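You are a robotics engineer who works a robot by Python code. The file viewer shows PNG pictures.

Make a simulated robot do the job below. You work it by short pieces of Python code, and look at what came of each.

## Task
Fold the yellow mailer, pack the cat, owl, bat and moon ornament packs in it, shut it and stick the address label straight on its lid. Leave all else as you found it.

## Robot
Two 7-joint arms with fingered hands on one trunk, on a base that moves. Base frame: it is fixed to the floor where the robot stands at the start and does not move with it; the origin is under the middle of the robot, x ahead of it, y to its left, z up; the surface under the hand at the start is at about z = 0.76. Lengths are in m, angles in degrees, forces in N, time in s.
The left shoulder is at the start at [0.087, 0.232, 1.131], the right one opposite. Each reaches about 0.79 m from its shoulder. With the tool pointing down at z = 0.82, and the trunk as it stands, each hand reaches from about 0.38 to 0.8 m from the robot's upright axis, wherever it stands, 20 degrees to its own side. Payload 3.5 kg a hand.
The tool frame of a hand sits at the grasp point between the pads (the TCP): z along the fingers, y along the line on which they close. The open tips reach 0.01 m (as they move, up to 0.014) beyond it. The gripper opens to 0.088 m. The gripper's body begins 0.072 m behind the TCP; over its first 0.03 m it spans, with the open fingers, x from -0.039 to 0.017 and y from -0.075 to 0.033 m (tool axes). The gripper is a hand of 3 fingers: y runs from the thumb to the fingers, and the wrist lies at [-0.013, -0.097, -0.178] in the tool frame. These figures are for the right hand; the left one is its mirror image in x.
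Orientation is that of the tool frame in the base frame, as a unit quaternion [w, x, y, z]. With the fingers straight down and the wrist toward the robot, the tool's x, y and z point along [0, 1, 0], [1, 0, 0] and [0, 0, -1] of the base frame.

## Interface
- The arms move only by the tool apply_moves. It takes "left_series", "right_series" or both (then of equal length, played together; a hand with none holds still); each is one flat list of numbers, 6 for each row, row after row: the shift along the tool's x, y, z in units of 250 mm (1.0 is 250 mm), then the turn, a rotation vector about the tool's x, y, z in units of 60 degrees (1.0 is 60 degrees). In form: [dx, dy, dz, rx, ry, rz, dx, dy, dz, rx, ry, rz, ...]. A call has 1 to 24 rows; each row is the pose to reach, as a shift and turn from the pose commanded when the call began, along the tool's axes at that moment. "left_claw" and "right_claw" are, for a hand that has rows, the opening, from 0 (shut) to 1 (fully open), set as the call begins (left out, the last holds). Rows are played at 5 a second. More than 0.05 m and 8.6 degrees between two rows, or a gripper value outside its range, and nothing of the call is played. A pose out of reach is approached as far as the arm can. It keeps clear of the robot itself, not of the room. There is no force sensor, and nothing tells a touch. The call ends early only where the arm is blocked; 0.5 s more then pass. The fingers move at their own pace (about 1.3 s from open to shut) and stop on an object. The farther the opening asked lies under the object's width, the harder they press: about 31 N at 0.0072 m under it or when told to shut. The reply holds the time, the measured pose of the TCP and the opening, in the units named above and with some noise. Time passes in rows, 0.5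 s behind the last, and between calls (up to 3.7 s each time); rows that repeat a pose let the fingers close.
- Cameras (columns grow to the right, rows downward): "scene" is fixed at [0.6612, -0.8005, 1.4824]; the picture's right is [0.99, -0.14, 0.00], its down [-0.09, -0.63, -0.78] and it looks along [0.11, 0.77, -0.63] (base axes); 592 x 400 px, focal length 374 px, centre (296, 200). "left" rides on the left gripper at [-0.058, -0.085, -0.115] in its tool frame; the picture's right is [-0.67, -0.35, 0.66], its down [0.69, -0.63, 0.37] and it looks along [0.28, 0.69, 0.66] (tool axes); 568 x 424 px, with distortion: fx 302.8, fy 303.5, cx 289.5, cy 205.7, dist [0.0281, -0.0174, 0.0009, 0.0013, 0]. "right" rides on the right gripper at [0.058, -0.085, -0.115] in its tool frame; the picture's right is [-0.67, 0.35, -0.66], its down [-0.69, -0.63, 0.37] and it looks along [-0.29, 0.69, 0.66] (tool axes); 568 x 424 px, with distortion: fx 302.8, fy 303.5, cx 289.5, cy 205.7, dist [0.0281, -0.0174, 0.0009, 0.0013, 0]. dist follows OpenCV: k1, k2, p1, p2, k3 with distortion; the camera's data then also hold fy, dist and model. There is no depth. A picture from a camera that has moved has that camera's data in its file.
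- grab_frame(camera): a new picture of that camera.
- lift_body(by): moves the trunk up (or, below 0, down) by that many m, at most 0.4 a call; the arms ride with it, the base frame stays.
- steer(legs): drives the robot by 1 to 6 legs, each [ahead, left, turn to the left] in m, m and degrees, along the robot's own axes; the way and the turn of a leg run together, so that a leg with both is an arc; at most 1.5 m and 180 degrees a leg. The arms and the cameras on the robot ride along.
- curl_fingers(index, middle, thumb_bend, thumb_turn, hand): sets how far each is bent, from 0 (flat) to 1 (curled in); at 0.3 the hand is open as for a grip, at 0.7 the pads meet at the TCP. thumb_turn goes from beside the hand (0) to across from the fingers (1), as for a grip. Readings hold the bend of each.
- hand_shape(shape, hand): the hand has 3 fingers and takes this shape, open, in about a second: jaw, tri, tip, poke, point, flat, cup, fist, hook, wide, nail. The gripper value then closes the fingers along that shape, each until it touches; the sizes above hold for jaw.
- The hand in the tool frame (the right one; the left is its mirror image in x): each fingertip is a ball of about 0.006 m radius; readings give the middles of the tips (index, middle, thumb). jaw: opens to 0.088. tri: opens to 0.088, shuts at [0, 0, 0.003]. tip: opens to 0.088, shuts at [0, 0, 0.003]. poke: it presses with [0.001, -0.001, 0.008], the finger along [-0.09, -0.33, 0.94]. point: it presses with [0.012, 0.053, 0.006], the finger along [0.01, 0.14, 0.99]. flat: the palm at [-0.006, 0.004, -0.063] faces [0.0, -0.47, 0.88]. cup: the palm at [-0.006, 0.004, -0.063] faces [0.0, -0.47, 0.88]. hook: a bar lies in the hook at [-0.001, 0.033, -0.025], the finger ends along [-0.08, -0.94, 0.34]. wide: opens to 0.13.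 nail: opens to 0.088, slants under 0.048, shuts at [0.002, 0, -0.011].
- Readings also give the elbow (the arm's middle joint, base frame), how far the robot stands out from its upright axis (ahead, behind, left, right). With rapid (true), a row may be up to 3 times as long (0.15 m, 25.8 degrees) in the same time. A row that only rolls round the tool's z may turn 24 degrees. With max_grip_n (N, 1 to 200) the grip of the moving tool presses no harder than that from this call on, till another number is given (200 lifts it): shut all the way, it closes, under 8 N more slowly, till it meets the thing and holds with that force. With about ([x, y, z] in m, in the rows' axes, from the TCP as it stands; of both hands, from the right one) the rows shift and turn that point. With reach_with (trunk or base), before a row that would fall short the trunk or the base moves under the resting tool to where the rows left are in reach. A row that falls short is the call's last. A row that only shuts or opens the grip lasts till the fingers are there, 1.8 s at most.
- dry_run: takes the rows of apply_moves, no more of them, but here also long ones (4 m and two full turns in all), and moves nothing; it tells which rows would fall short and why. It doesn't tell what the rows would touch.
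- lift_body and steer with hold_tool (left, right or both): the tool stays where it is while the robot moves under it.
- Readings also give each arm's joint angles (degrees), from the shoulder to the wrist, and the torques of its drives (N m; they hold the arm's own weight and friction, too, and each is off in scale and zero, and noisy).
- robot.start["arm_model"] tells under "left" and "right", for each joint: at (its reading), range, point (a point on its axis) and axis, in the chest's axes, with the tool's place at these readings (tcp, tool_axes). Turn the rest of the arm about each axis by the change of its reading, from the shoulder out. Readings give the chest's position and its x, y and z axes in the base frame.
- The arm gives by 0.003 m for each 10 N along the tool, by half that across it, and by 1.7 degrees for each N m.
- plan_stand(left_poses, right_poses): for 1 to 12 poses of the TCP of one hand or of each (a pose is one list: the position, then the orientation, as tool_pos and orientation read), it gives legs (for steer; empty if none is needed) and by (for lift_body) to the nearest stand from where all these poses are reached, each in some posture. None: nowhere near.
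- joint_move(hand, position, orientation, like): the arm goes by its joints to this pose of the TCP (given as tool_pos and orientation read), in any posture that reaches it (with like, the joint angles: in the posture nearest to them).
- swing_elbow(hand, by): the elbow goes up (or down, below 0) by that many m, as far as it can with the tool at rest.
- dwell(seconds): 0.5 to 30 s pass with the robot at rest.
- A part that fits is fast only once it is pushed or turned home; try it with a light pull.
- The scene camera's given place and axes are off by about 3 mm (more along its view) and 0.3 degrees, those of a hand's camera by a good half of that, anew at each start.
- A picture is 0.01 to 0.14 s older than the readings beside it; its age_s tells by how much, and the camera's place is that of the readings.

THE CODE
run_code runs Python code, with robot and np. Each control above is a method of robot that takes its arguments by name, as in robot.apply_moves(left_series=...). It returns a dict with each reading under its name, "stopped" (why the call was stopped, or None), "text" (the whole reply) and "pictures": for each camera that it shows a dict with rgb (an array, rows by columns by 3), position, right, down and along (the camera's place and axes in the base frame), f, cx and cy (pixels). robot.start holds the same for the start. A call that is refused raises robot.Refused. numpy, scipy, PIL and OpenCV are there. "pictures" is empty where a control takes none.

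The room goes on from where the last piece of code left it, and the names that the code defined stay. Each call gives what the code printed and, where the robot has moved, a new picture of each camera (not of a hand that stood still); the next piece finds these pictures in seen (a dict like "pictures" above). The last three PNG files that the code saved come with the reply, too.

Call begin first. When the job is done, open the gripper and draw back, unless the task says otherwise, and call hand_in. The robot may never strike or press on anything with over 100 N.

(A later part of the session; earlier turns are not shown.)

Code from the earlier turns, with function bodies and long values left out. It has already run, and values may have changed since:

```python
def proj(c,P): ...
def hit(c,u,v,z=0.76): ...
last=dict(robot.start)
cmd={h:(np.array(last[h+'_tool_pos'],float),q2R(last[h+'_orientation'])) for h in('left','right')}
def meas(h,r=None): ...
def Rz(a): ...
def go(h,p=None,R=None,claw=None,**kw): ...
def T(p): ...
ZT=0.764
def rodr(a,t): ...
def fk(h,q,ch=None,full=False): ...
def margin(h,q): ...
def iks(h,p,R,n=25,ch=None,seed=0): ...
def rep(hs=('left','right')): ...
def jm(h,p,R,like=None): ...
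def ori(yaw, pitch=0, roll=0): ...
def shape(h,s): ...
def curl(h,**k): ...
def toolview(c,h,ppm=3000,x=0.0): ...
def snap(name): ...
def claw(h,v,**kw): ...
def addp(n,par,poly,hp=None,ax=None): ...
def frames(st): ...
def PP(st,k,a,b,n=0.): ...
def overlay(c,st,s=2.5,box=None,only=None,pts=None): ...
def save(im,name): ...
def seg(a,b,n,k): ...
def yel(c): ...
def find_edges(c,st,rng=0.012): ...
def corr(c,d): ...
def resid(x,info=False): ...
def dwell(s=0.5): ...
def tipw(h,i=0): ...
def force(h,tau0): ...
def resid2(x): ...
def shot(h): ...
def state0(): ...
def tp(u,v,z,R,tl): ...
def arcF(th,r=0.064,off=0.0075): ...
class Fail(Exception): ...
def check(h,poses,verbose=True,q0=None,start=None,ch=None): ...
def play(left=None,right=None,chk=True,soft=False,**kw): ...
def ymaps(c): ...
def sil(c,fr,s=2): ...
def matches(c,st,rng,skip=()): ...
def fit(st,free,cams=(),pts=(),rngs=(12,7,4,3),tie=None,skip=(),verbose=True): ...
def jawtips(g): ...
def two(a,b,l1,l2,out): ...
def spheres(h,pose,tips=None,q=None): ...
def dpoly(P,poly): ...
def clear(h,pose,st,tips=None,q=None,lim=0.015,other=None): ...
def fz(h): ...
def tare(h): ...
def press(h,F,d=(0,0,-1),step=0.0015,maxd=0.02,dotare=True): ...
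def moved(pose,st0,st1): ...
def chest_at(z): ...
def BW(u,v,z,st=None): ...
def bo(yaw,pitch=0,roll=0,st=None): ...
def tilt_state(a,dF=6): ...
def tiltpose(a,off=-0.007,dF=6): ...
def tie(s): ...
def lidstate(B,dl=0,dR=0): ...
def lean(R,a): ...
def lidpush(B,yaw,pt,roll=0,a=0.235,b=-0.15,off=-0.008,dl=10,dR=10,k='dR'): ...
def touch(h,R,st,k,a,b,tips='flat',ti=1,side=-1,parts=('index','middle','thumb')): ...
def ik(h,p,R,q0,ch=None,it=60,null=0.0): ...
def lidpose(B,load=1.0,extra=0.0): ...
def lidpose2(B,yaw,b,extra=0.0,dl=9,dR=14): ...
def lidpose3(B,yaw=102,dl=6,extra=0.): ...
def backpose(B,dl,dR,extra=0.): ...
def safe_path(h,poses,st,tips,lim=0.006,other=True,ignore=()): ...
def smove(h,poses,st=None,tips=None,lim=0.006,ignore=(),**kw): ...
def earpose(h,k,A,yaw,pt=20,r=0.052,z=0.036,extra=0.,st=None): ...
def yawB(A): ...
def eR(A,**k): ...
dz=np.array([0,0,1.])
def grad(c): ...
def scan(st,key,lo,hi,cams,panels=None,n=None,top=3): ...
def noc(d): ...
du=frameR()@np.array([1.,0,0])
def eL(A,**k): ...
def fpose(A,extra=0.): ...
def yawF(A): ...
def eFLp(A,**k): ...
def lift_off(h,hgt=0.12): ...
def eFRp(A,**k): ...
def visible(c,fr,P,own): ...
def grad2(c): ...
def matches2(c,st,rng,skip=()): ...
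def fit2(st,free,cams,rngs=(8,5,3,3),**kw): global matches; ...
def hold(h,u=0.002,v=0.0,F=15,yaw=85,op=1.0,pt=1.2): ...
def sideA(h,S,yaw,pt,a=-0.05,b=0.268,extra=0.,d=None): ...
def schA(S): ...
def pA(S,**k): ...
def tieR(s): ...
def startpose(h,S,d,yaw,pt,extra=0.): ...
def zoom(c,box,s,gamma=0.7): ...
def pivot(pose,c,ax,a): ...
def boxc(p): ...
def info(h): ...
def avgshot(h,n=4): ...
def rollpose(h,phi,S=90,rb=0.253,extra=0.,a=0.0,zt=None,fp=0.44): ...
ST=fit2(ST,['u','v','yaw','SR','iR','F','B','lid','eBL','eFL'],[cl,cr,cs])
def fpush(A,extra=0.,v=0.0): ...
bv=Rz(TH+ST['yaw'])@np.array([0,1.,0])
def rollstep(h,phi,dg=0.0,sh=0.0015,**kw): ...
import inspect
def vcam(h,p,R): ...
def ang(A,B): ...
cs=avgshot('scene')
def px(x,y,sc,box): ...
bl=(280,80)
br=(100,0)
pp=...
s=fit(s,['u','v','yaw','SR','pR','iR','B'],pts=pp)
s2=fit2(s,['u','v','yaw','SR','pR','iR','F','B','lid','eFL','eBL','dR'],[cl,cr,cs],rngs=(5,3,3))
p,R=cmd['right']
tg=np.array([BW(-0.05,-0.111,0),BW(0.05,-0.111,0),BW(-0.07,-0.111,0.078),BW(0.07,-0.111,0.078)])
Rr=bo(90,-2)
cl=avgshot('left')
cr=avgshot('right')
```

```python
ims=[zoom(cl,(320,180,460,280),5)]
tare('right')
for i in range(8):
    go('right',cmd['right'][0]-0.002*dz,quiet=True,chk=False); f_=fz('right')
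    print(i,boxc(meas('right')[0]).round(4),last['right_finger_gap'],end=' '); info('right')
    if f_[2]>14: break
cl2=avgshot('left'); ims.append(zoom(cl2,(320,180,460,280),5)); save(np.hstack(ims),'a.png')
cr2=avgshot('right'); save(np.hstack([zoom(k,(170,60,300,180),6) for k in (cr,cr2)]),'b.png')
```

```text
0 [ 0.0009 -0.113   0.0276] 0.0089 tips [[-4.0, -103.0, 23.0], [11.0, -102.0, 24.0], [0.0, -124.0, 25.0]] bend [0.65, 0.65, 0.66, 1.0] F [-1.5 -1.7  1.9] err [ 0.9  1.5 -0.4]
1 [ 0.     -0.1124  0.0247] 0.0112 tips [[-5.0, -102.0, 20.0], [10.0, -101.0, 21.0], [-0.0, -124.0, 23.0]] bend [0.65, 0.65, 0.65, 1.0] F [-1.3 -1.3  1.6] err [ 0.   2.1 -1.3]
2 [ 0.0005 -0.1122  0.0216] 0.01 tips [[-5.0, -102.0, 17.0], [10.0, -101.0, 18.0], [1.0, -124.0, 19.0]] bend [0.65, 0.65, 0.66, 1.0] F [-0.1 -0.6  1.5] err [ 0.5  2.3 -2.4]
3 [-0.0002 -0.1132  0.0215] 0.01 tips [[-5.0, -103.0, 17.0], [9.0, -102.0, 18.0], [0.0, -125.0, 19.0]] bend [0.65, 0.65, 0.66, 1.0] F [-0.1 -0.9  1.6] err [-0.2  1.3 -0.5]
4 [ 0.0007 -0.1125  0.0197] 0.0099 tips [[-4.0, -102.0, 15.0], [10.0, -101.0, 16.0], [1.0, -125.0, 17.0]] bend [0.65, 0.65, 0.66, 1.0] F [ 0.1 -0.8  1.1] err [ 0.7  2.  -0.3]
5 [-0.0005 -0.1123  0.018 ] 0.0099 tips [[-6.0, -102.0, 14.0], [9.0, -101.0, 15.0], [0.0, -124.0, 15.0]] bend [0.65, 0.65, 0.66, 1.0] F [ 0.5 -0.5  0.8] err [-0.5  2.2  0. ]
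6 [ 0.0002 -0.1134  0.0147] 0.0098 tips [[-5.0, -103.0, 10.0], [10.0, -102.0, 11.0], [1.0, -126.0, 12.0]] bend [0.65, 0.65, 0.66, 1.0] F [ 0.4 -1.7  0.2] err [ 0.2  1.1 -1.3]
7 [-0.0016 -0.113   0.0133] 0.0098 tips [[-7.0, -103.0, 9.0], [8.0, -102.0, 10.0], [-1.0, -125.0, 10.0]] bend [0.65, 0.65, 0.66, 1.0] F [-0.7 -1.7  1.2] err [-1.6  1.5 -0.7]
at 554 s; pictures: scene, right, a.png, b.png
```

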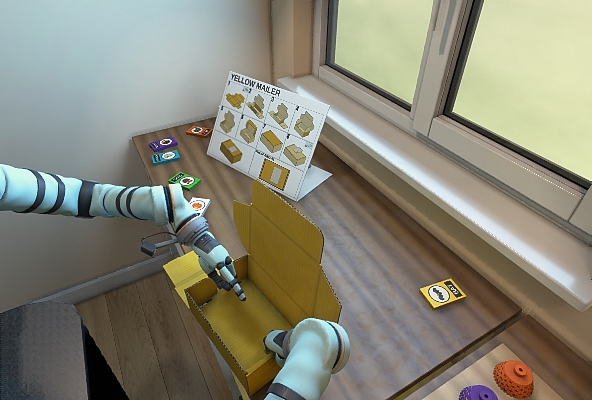

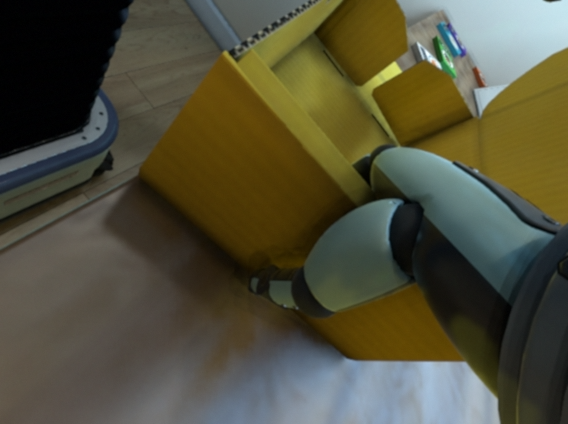

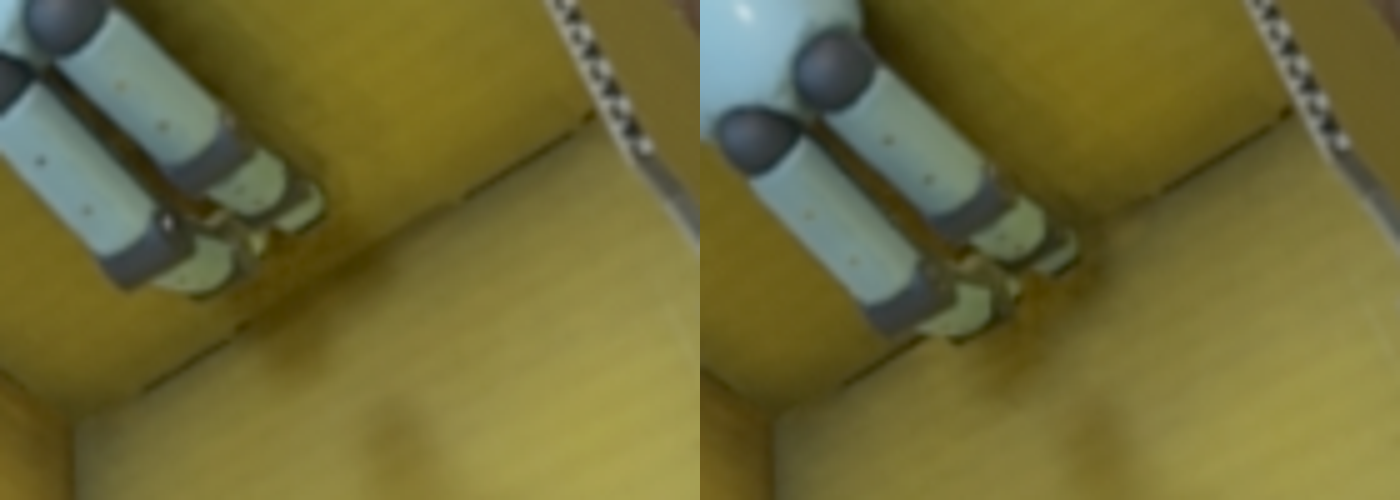

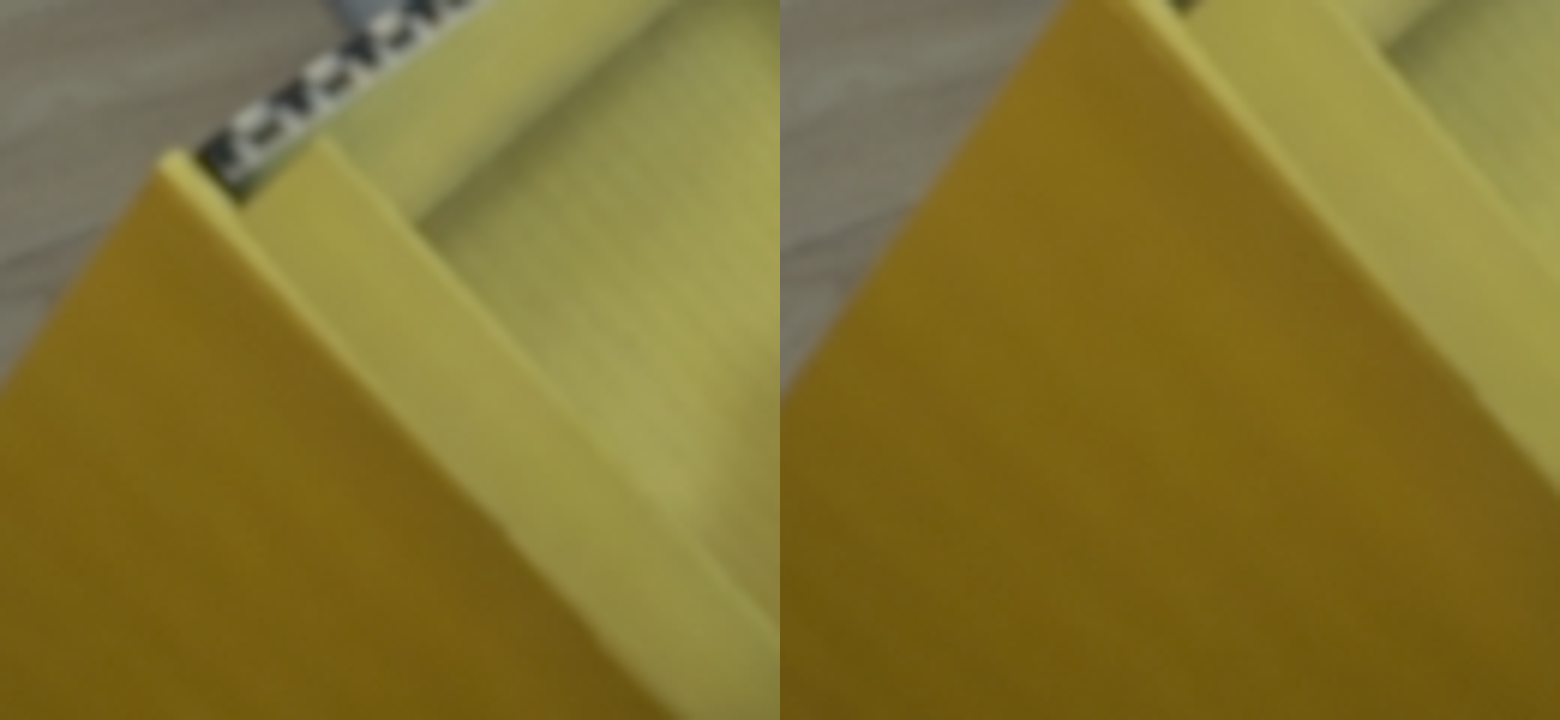

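```python
play(right=[cmd['right']]*3,rc=0.016/0.088,quiet=True); dwell(0.5); print(last['right_finger_gap']); info('right')
cl3=avgshot('left')
play(right=[cmd['right']]*3,rc=0.024/0.088,quiet=True); dwell(0.5); print(last['right_finger_gap']); info('right')
cl4=avgshot('left'); save(np.hstack([zoom(k,(320,180,460,280),6) for k in (cl3,cl4)]),'a.png')
```

```text
0.0149
tips [[-6.0, -99.0, 9.0], [8.0, -98.0, 10.0], [-2.0, -128.0, 11.0]] bend [0.62, 0.62, 0.63, 1.0] F [ 0.7 -0.1 -0. ] err [-1.6  1.7 -0.8]
0.0243
tips [[-6.0, -95.0, 9.0], [7.0, -95.0, 9.0], [-2.0, -132.0, 11.0]] bend [0.59, 0.58, 0.6, 1.0] F [ 0.6 -0.6  0.1] err [-1.5  1.7 -0.9]
at 558 s; pictures: scene, right, a.png
```

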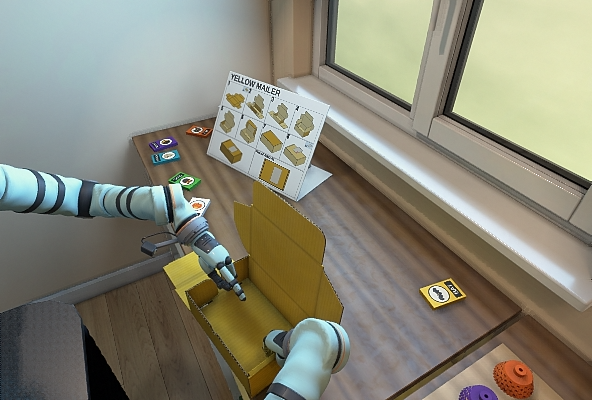

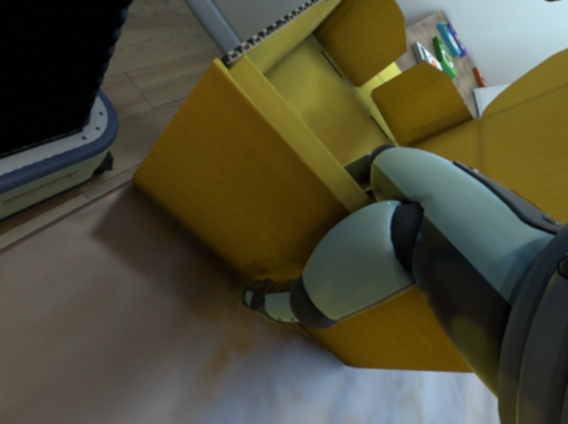

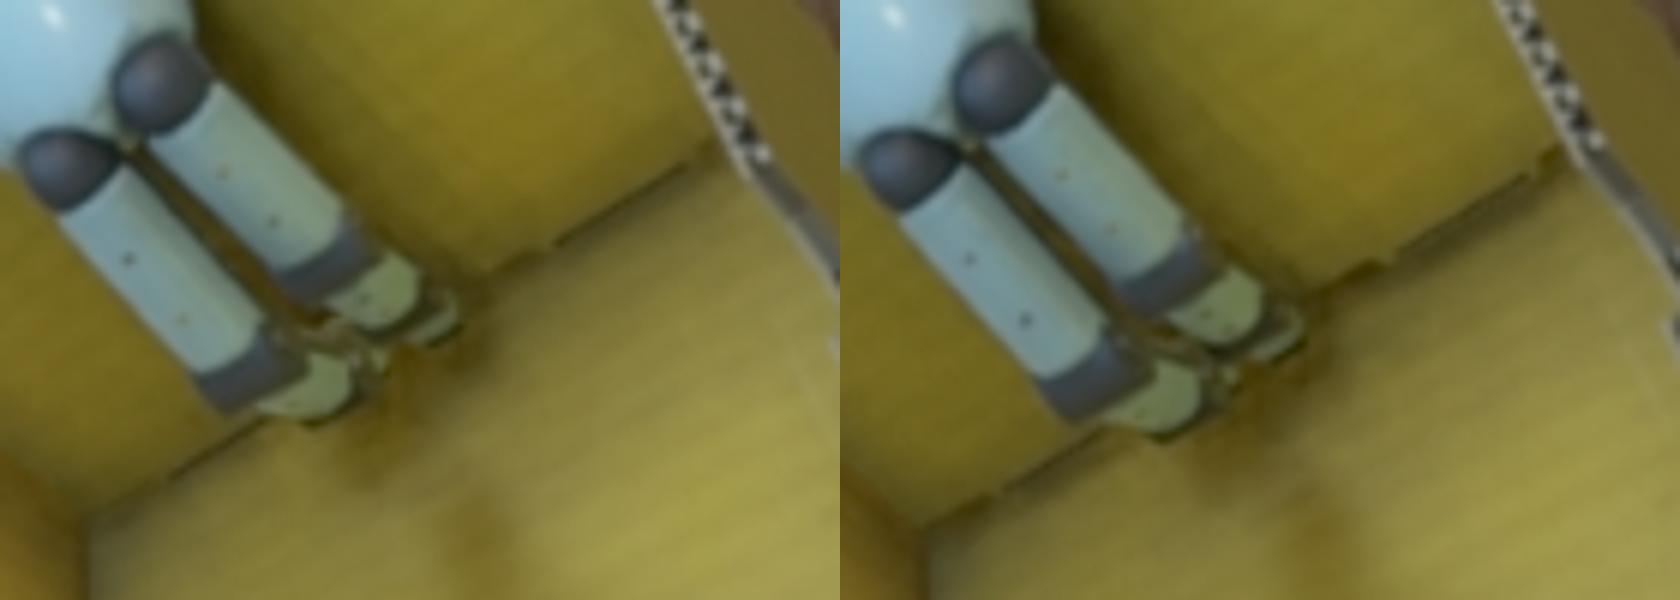

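```python
play(right=[cmd['right']]*3,rc=0.012/0.088,quiet=True); dwell(0.5)
play(right=[cmd['right']]*3,rc=0.0,quiet=True,max_grip_n=30); dwell(1.0); print(last['right_finger_gap']); info('right')
cl3=avgshot('left'); cr3=avgshot('right')
save(np.hstack([zoom(k,(320,180,460,280),6) for k in (cl2,cl3)]),'a.png')
save(np.hstack([zoom(k,(190,10,320,130),6) for k in (cr2,cr3)]),'b.png')
```

```text
0.0114
tips [[-5.0, -104.0, 12.0], [5.0, -102.0, 10.0], [0.0, -119.0, 12.0]] bend [0.7, 0.67, 0.67, 1.0] F [ 0.1 -0.6 -0.4] err [-1.6  1.6 -1.1]
at 561 s; pictures: scene, right, a.png, b.png
```

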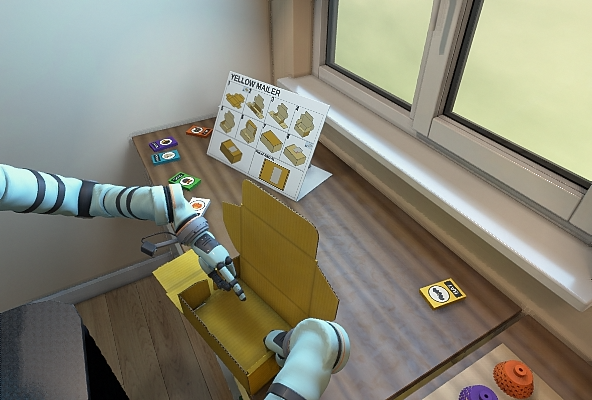

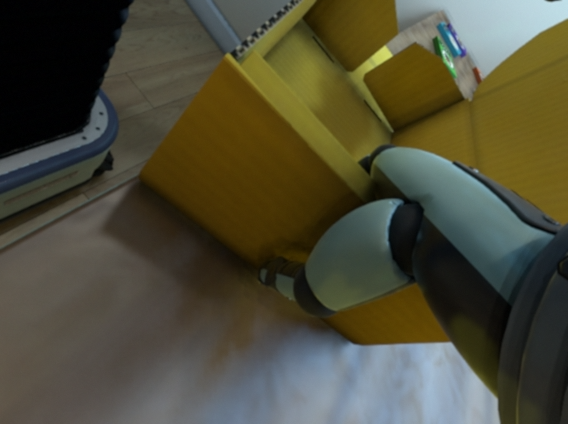

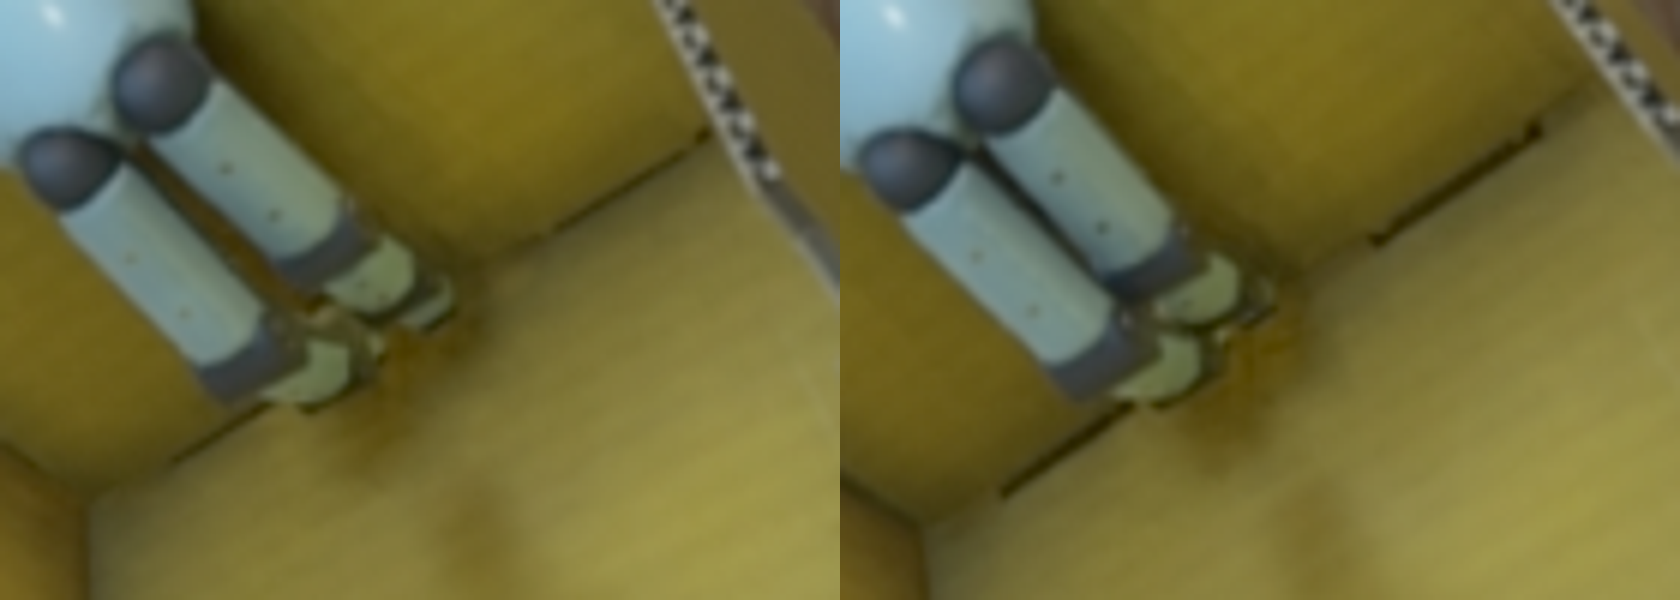

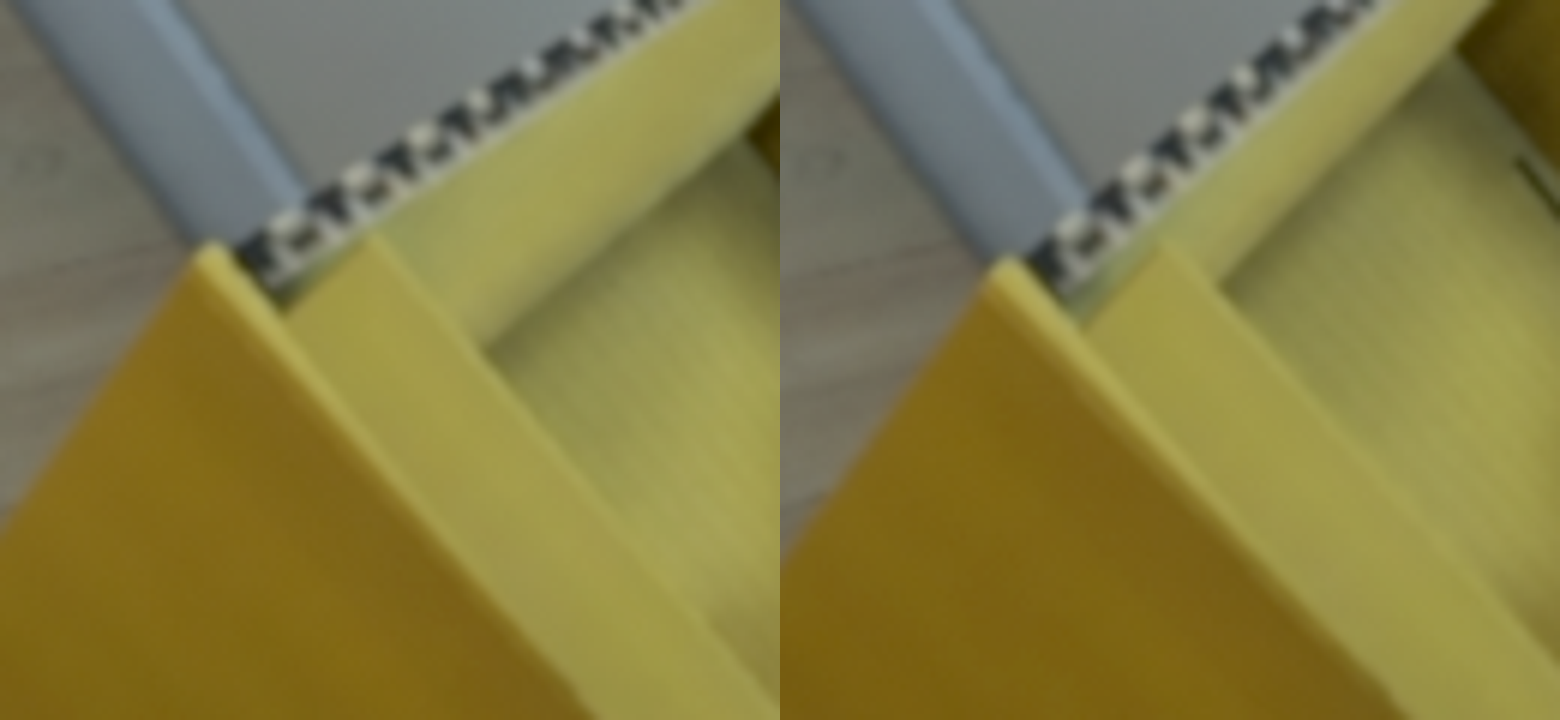

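```python
ims=[]
for g in (0.008,0.012,0.018,0.028):
    play(right=[cmd['right']]*3,rc=g/0.088,quiet=True); dwell(0.5); print(g,last['right_finger_gap'],end=' '); info('right')
    ims.append(zoom(avgshot('left',3),(320,180,460,280),6))
save(np.vstack([np.hstack(ims[:2]),np.hstack(ims[2:])]),'a.png')
```

```text
0.008 0.0119 tips [[-6.0, -104.0, 11.0], [8.0, -103.0, 10.0], [-2.0, -120.0, 13.0]] bend [0.7, 0.68, 0.67, 1.0] F [ 0.3 -1.1 -0.6] err [-1.6  1.6 -1.1]
0.012 0.0122 tips [[-6.0, -101.0, 10.0], [7.0, -100.0, 10.0], [-1.0, -121.0, 11.0]] bend [0.66, 0.65, 0.66, 1.0] F [-0.  -0.2 -0. ] err [-1.6  1.9 -0.7]
0.018 0.0178 tips [[-6.0, -99.0, 9.0], [8.0, -96.0, 10.0], [0.0, -124.0, 12.0]] bend [0.63, 0.62, 0.64, 1.0] F [ 0.6 -0.2 -0.3] err [-1.6  1.7 -0.8]
0.028 0.0275 tips [[-7.0, -93.0, 9.0], [9.0, -92.0, 8.0], [-2.0, -133.0, 10.0]] bend [0.58, 0.57, 0.58, 1.0] F [-0.  -0.4 -0. ] err [-1.7  1.6 -0.9]
at 568 s; pictures: scene, right, a.png
```

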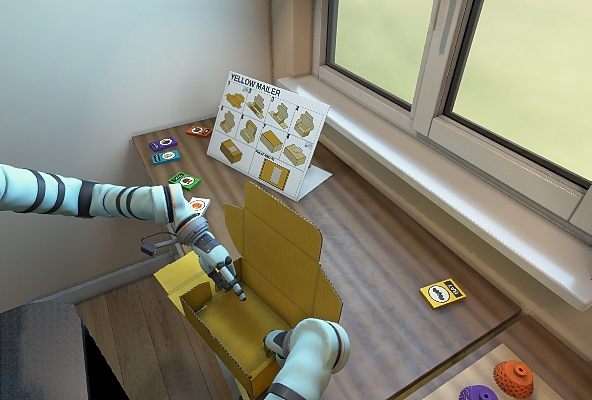

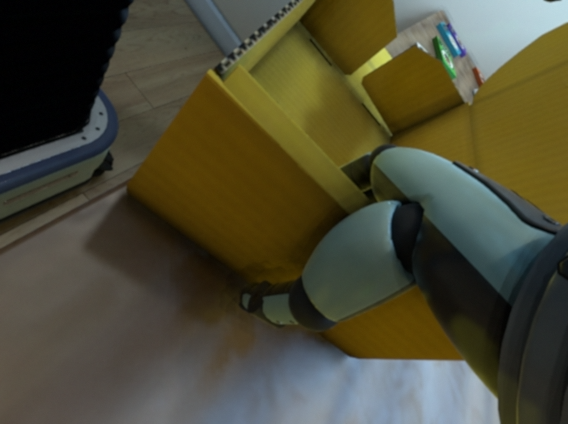

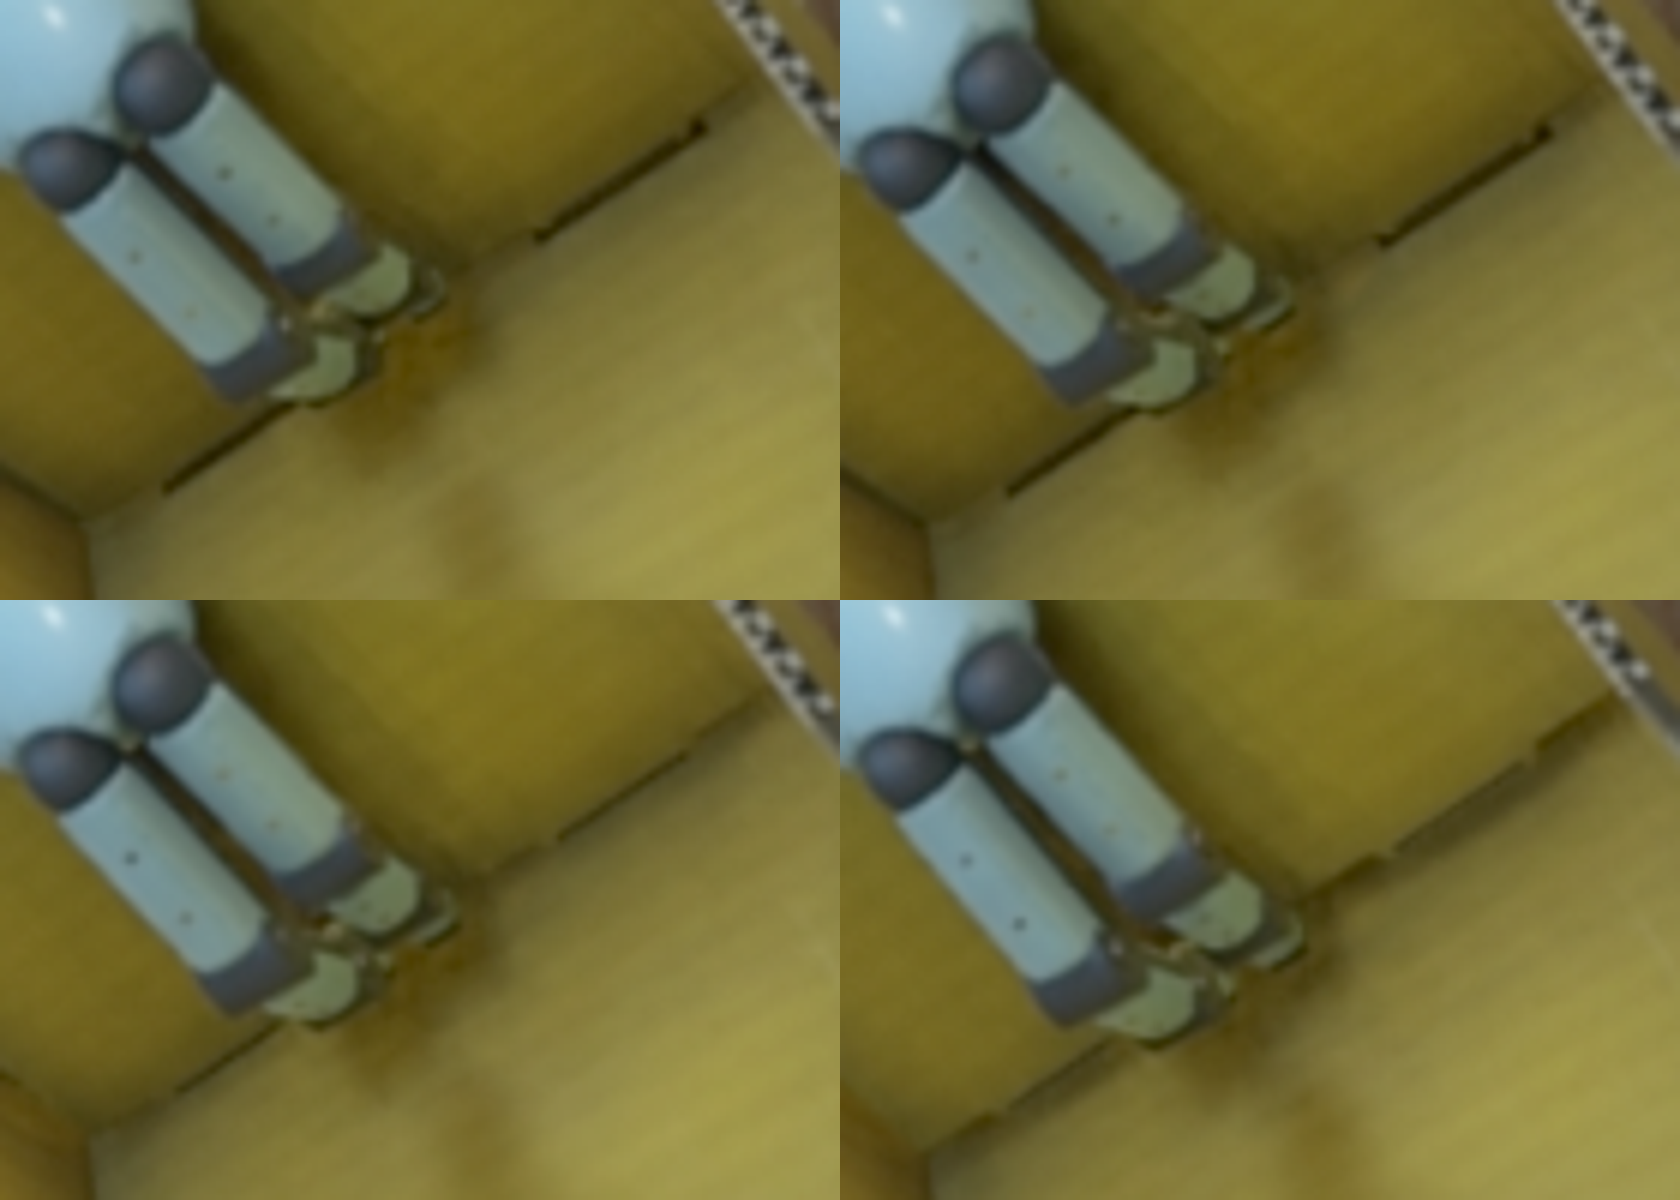

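```python
cl=avgshot('left'); cr=avgshot('right'); cs=avgshot('scene')
s=dict(ST,yaw=15.5,u=-0.085,pR=68,iR=98)
s=fit2(s,['u','v','yaw'],[cl,cr,cs],rngs=(14,10,6,4))
s=fit2(s,['u','v','yaw','SR','F','B','lid','eFL','eBL','dR'],[cl,cr,cs],rngs=(5,3,3))
save(np.hstack([overlay(cl,s,1.5),overlay(cr,s,1.5)]),'a.png'); save(overlay(cs,s,4,(130,160,370,400)),'b.png')
```

```text
fit n=788 med 0.76 u=-80.8(0.1) v=-43.5(0.2) yaw=16.4(0.1)
fit n=771 med 0.51 u=-81.5(0.1) v=-43.7(0.2) yaw=16.1(0.1) SR=88.4(0.3) F=91.4(0.2) B=84.5(0.3) lid=-1.1(0.4) eFL=84.2(0.9) eBL=83.6(1.1) dR=8.1(0.8)
at 568 s; pictures: a.png, b.png
```

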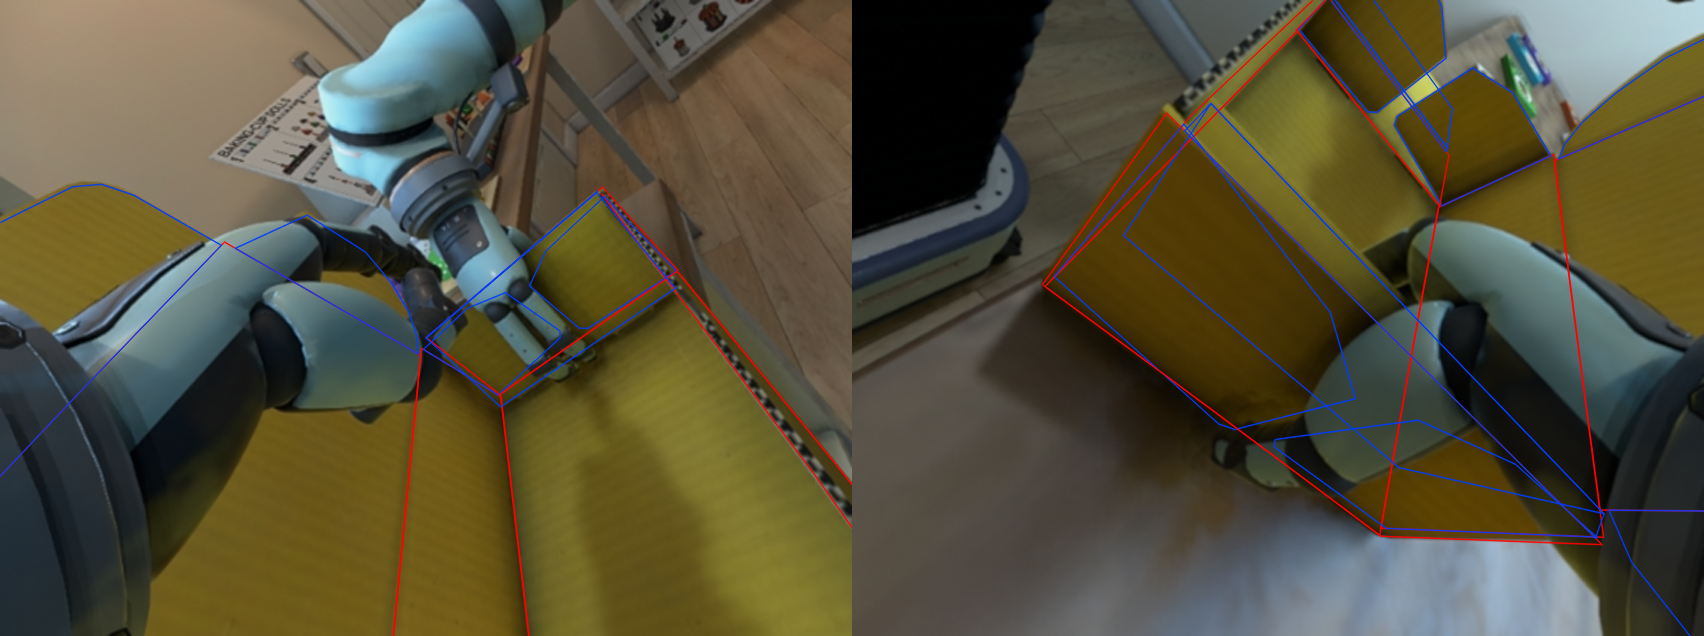

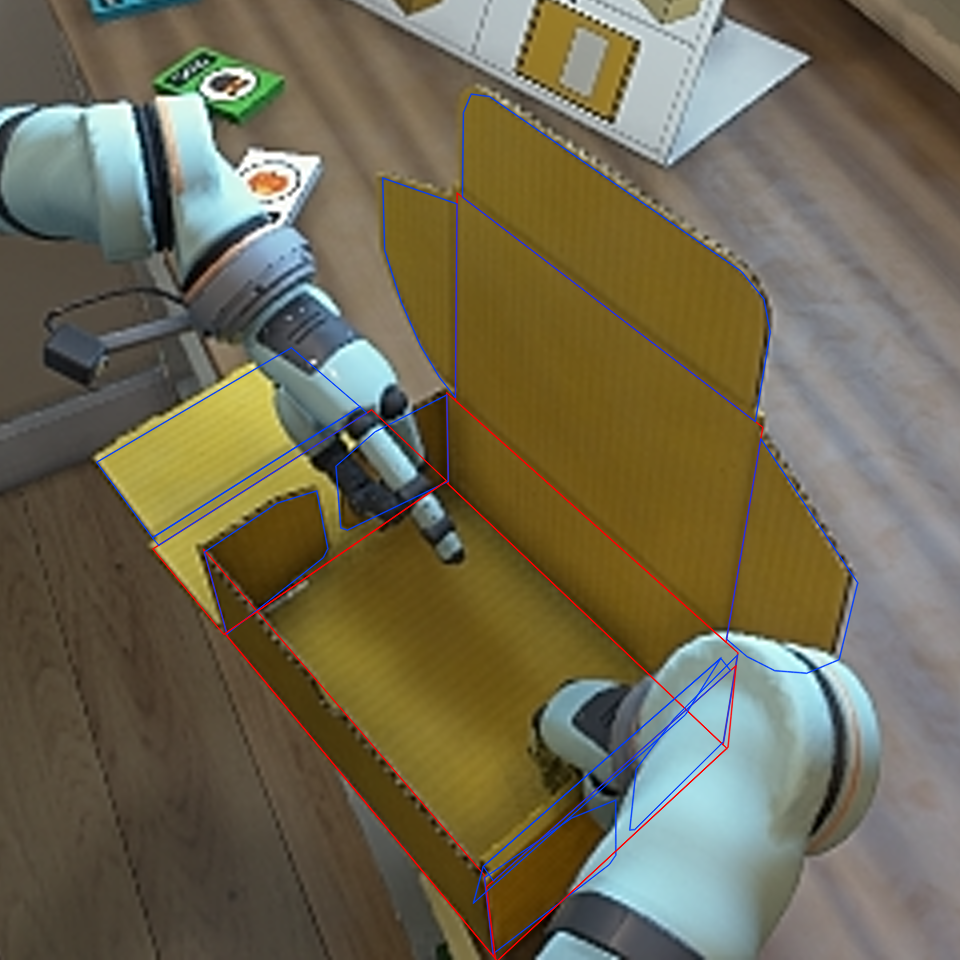

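```python
ST.update({k:s[k] for k in('u','v','yaw','lid','eFL','eBL','dR')}); ST.update(F=90.5,B=84.5,SR=89,pR=75,iR=105)
play(right=[(BW(0.010,-0.1155,0.018),bo(88,-2))],step=0.003,dang=2,quiet=True)
play(right=[cmd['right']]*3,rc=0.007/0.088,quiet=True,max_grip_n=8); dwell(1.0); print(last['right_finger_gap']); info('right')
OS=spheres('right',meas('right'),None,last['right_joint angles'])
print(last['left_fingertips'])
for yw,pt in[(-60,20),(-70,25),(-50,15),(-60,30),(-75,35)]:
    Rl=bo(yw,pt); P=BW(-0.052,-0.1135,0.087)-Rl@np.array(last['left_fingertips'][0])
    ok,q=check('left',[(P+0.02*dz,Rl),(P,Rl)])
    print(yw,pt,clear('left',(P,Rl),ST,'point',q,0.03,OS))
```

```text
0.0119
tips [[6.0, -105.0, 12.0], [20.0, -105.0, 12.0], [10.0, -123.0, 14.0]] bend [0.69, 0.66, 0.65, 1.0] F [-0.4 -0.6 -0.6] err [ 0.8  1.4 -2.9]
[[-0.011, 0.0528, -0.0006], [0.0068, -0.0063, -0.0495], [-0.0151, 0.0256, -0.0215]]
check left min margin 26 at [ 35.  24. -41. 118.  49. -69.  30.] max err 0.0000 end [ 32.  12. -49. 111.  26. -72.  44.]
-60 20 {'index-pR': 0, 'index-iR': 0, 'index-SR': 5, 'index-eFR': 8, 'thumb-F': 15, 'index-F': 17, 'middle-F': 21, 'thumb-pR': 26, 'thumb-iR': 26}
check left min margin 28 at [ 36.  30. -38. 116.  60. -62.  17.] max err 0.0000 end [ 31.  15. -45. 109.  35. -57.  24.]
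-70 25 {'index-pR': 0, 'index-iR': 0, 'thumb-F': 4, 'index-SR': 5, 'index-eFR': 8, 'index-F': 17, 'middle-F': 24, 'thumb-pR': 28, 'thumb-iR': 28}
check left min margin 25 at [ 36.  22. -42. 119.  45. -77.  40.] max err 0.0000 end [ 35.   8. -52. 111.  24. -89.  62.]
-50 15 {'index-pR': 0, 'index-iR': 0, 'index-SR': 5, 'index-eFR': 8, 'index-F': 17, 'thumb-F': 18, 'middle-F': 20, 'thumb-pR': 25, 'thumb-iR': 25}
check left min margin 26 at [ 34.  30. -37. 118.  58. -61.  18.] max err 0.0000 end [ 22.   9. -46. 110.  14. -54.  32.]
-60 30 {'index-pR': 0, 'index-iR': 0, 'index-SR': 4, 'thumb-F': 7, 'index-eFR': 8, 'middle-F': 14, 'index-F': 17, 'thumb-pR': 24, 'thumb-iR': 24, 'thumb-eFR': 29}
check left min margin 29 at [ 35.  31. -37. 115.  65. -57.  10.] max err 0.0000 end [ 27.  16. -43. 104.  42. -38.   3.]
-75 35 {'thumb-F': -9, 'index-pR': 0, 'index-iR': 0, 'index-SR': 5, 'index-eFR': 8, 'wrist-F': 15, 'index-F': 17, 'middle-F': 21, 'palm-F': 23, 'arm-F': 28, 'thumb-pR': 28, 'thumb-iR': 28}
at 572 s; pictures: scene, right
```

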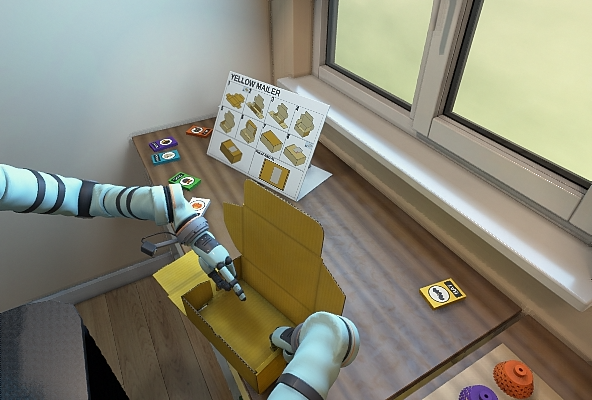

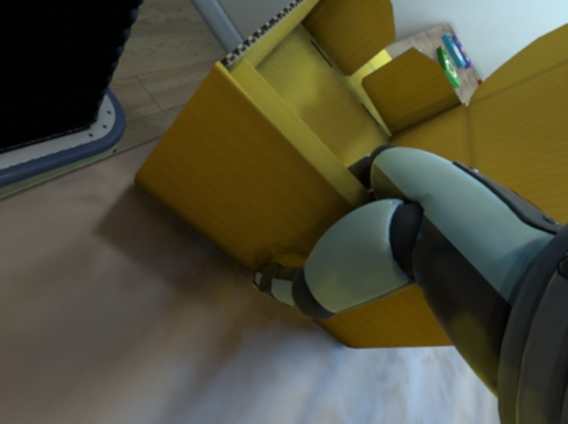

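```python
play(right=[cmd['right']]*2,rc=0.0,quiet=True,max_grip_n=20); dwell(0.5)
p,R=cmd['right']
play(right=[(p+0.006*du,Rz(-7)@R)],step=0.002,dang=1.5,quiet=True); dwell(0.5)
cl=avgshot('left'); cr=avgshot('right'); cs=avgshot('scene')
s=dict(ST,yaw=13,u=ST['u']+0.010)
s=fit2(s,['u','v','yaw'],[cl,cr,cs],rngs=(14,10,6,4))
s=fit2(s,['u','v','yaw','SR','F','B','lid','eFL','eBL','dR'],[cl,cr,cs],rngs=(5,3,3))
save(np.hstack([overlay(cl,s,1.5),overlay(cr,s,1.5)]),'a.png')
ST.update({k:s[k] for k in('u','v','yaw','lid','eFL','eBL','dR')}); info('right')
```

```text
fit n=777 med 0.72 u=-63.0(0.1) v=-38.6(0.2) yaw=15.9(0.1)
fit n=773 med 0.56 u=-63.2(0.1) v=-38.5(0.2) yaw=16.0(0.1) SR=89.4(0.3) F=91.4(0.2) B=83.6(0.3) lid=-0.0(0.4) eFL=86.0(1.1) eBL=85.0(1.1) dR=10.4(0.8)
tips [[-4.0, -107.0, 16.0], [8.0, -107.0, 14.0], [-3.0, -124.0, 17.0]] bend [0.7, 0.67, 0.66, 1.0] F [-0.1 -0.7 -0.7] err [-0.2  2.  -0.7]
at 575 s; pictures: scene, right, a.png
```

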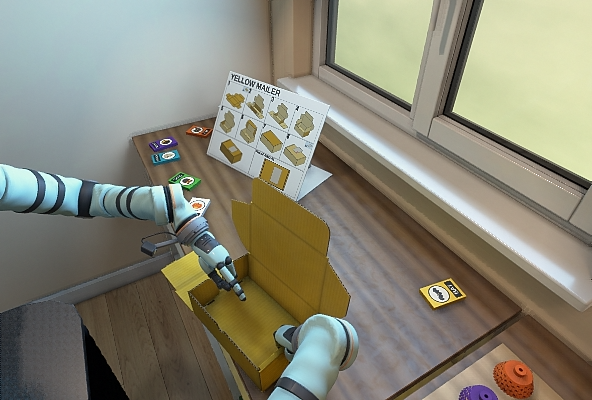

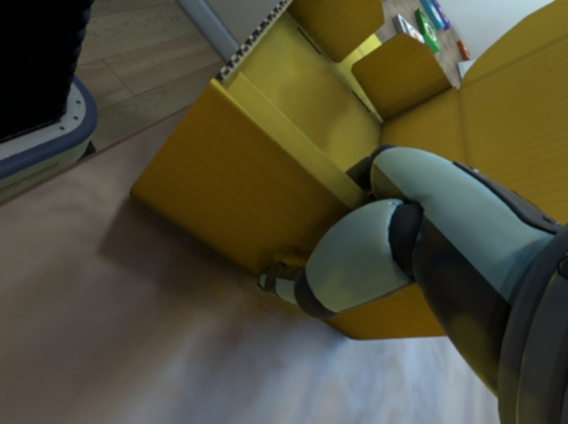

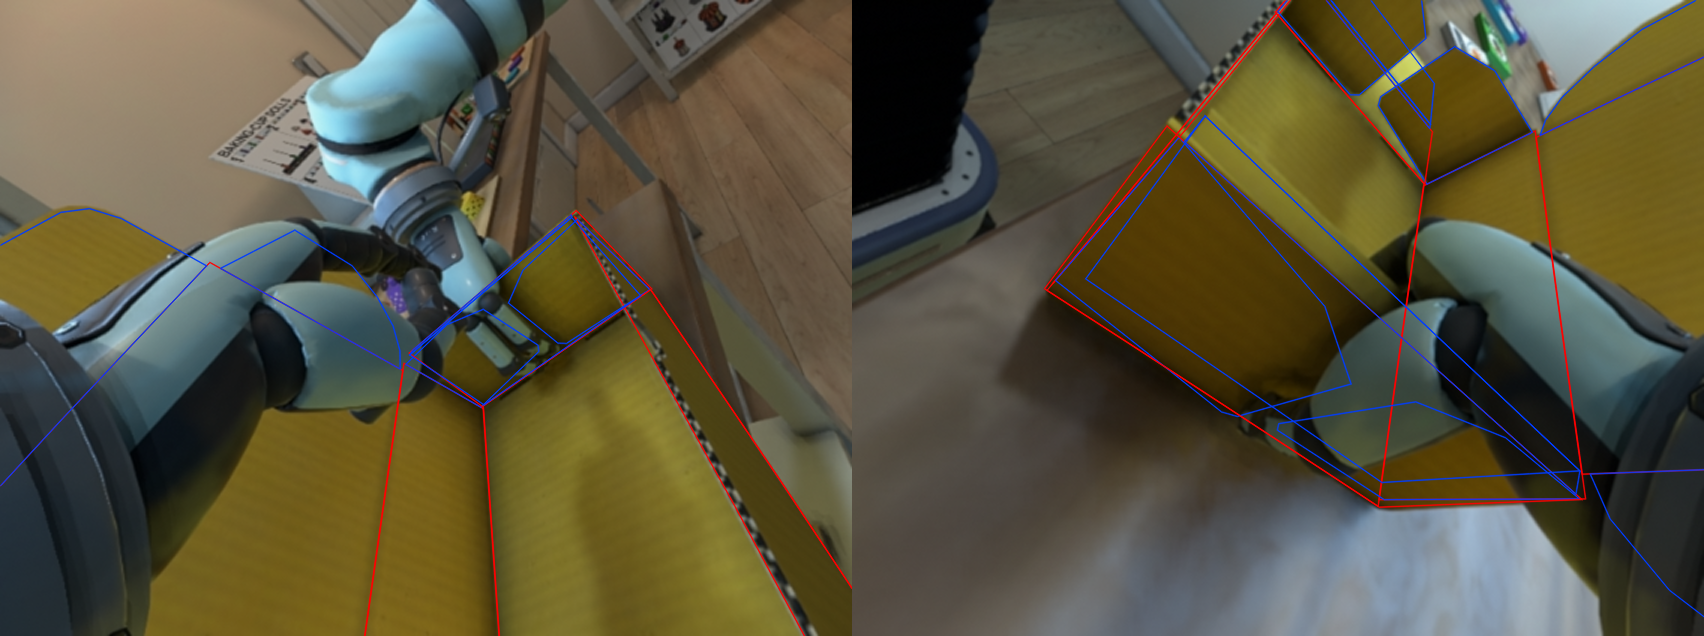

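```python
play(right=[cmd['right']]*2,rc=0.0,quiet=True,max_grip_n=7); dwell(0.5); print(last['right_finger_gap'])
Rl=bo(-62,18); tipl=np.array(last['left_fingertips'][0]); P=BW(-0.052,-0.1145,0.087)-Rl@tipl
smove('left',[(P+0.03*dz+0.03*bv,Rl),(P+0.008*dz,Rl)],tips='point',quiet=True,lim=0.005); info('left')
cr=avgshot('right'); save(overlay(cr,ST,5,(150,0,400,200),only=['pR','SR'],pts=[tipw('left',0)]),'a.png')
```

```text
0.0086
tips [[-53.0, -117.0, 96.0], [-70.0, -45.0, 124.0], [-71.0, -90.0, 107.0]] bend [0.29, 1.0, 0.98, 0.87] F [-5.6 18.1  2.1] err [-0.6 -2.1  0.7]
at 578 s; pictures: scene, left, a.png
```

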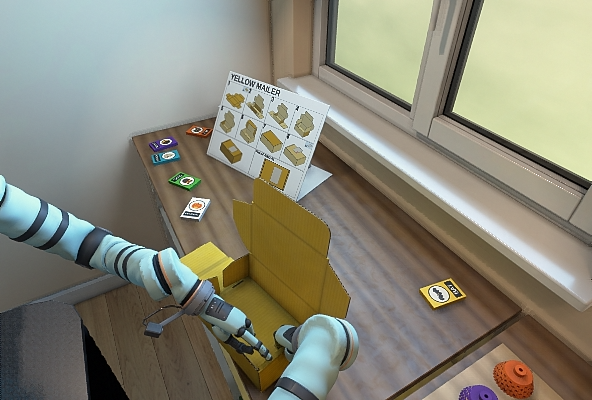

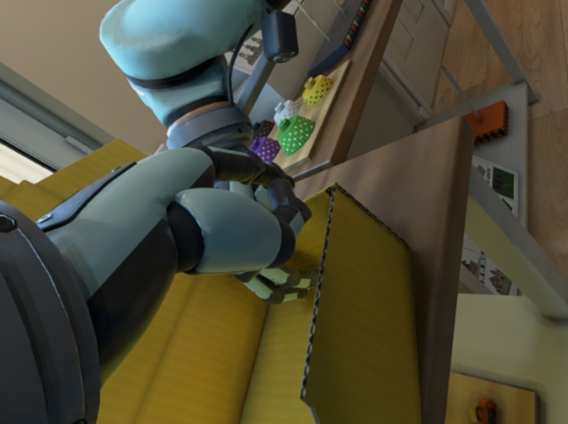

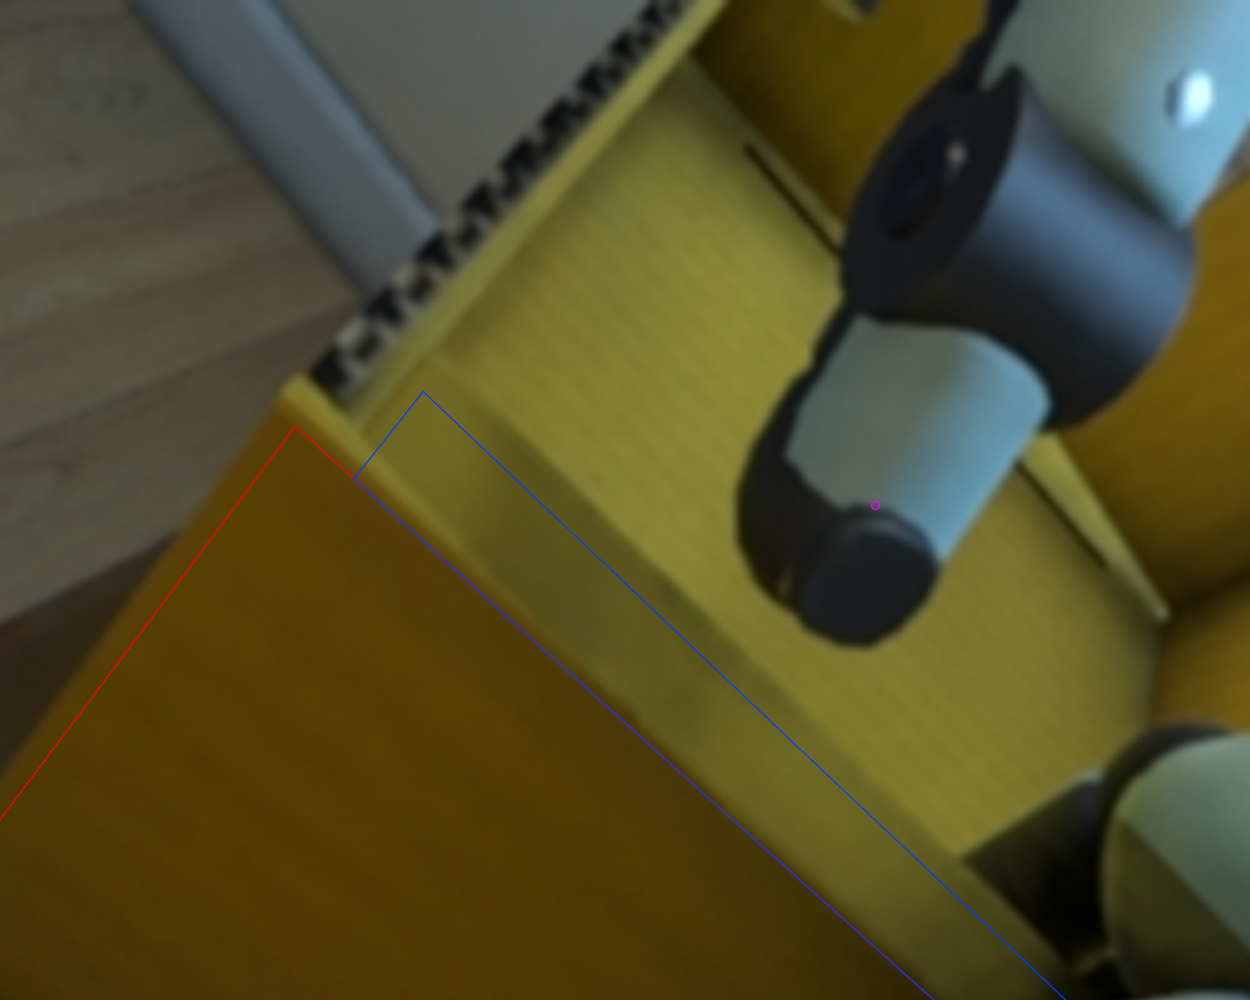

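```python
go('left',cmd['left'][0]+0.003*bv-0.004*dz,quiet=True); dwell(0.5); info('left')
press('left',11,step=0.0012,maxd=0.014); info('left'); info('right')
cr2=avgshot('right'); save(overlay(cr2,ST,5,(150,0,400,200),only=[],pts=[tipw('left',0)]),'a.png')
cl=avgshot('left'); save(zoom(cl,(230,160,400,330),6),'b.png')
```

```text
tips [[-51.0, -115.0, 90.0], [-69.0, -43.0, 118.0], [-70.0, -88.0, 101.0]] bend [0.29, 1.0, 0.98, 0.87] F [-6.  19.7  1.7] err [ 0.7 -3.1 -1.5]
press left moved 13.2 mm F [ 2.1 -3.7  8.9] cmd [-0.109  -0.1163  0.0609] meas [-0.1094 -0.1183  0.065 ] [[-0.0117, 0.0545, -0.0014], [0.0068, -0.0063, -0.0495], [-0.0151, 0.0256, -0.0215]]
tips [[-53.0, -115.0, 84.0], [-70.0, -41.0, 110.0], [-72.0, -86.0, 94.0]] bend [0.28, 1.0, 0.98, 0.87] F [ 1.  -4.1  8.9] err [-0.9 -1.8  4.1]
tips [[-7.0, -106.0, 15.0], [7.0, -106.0, 15.0], [-5.0, -125.0, 15.0]] bend [0.68, 0.66, 0.67, 1.0] F [-0.4 -1.2 -0.6] err [-0.3  1.8 -0.5]
at 585 s; pictures: scene, left, a.png, b.png
```

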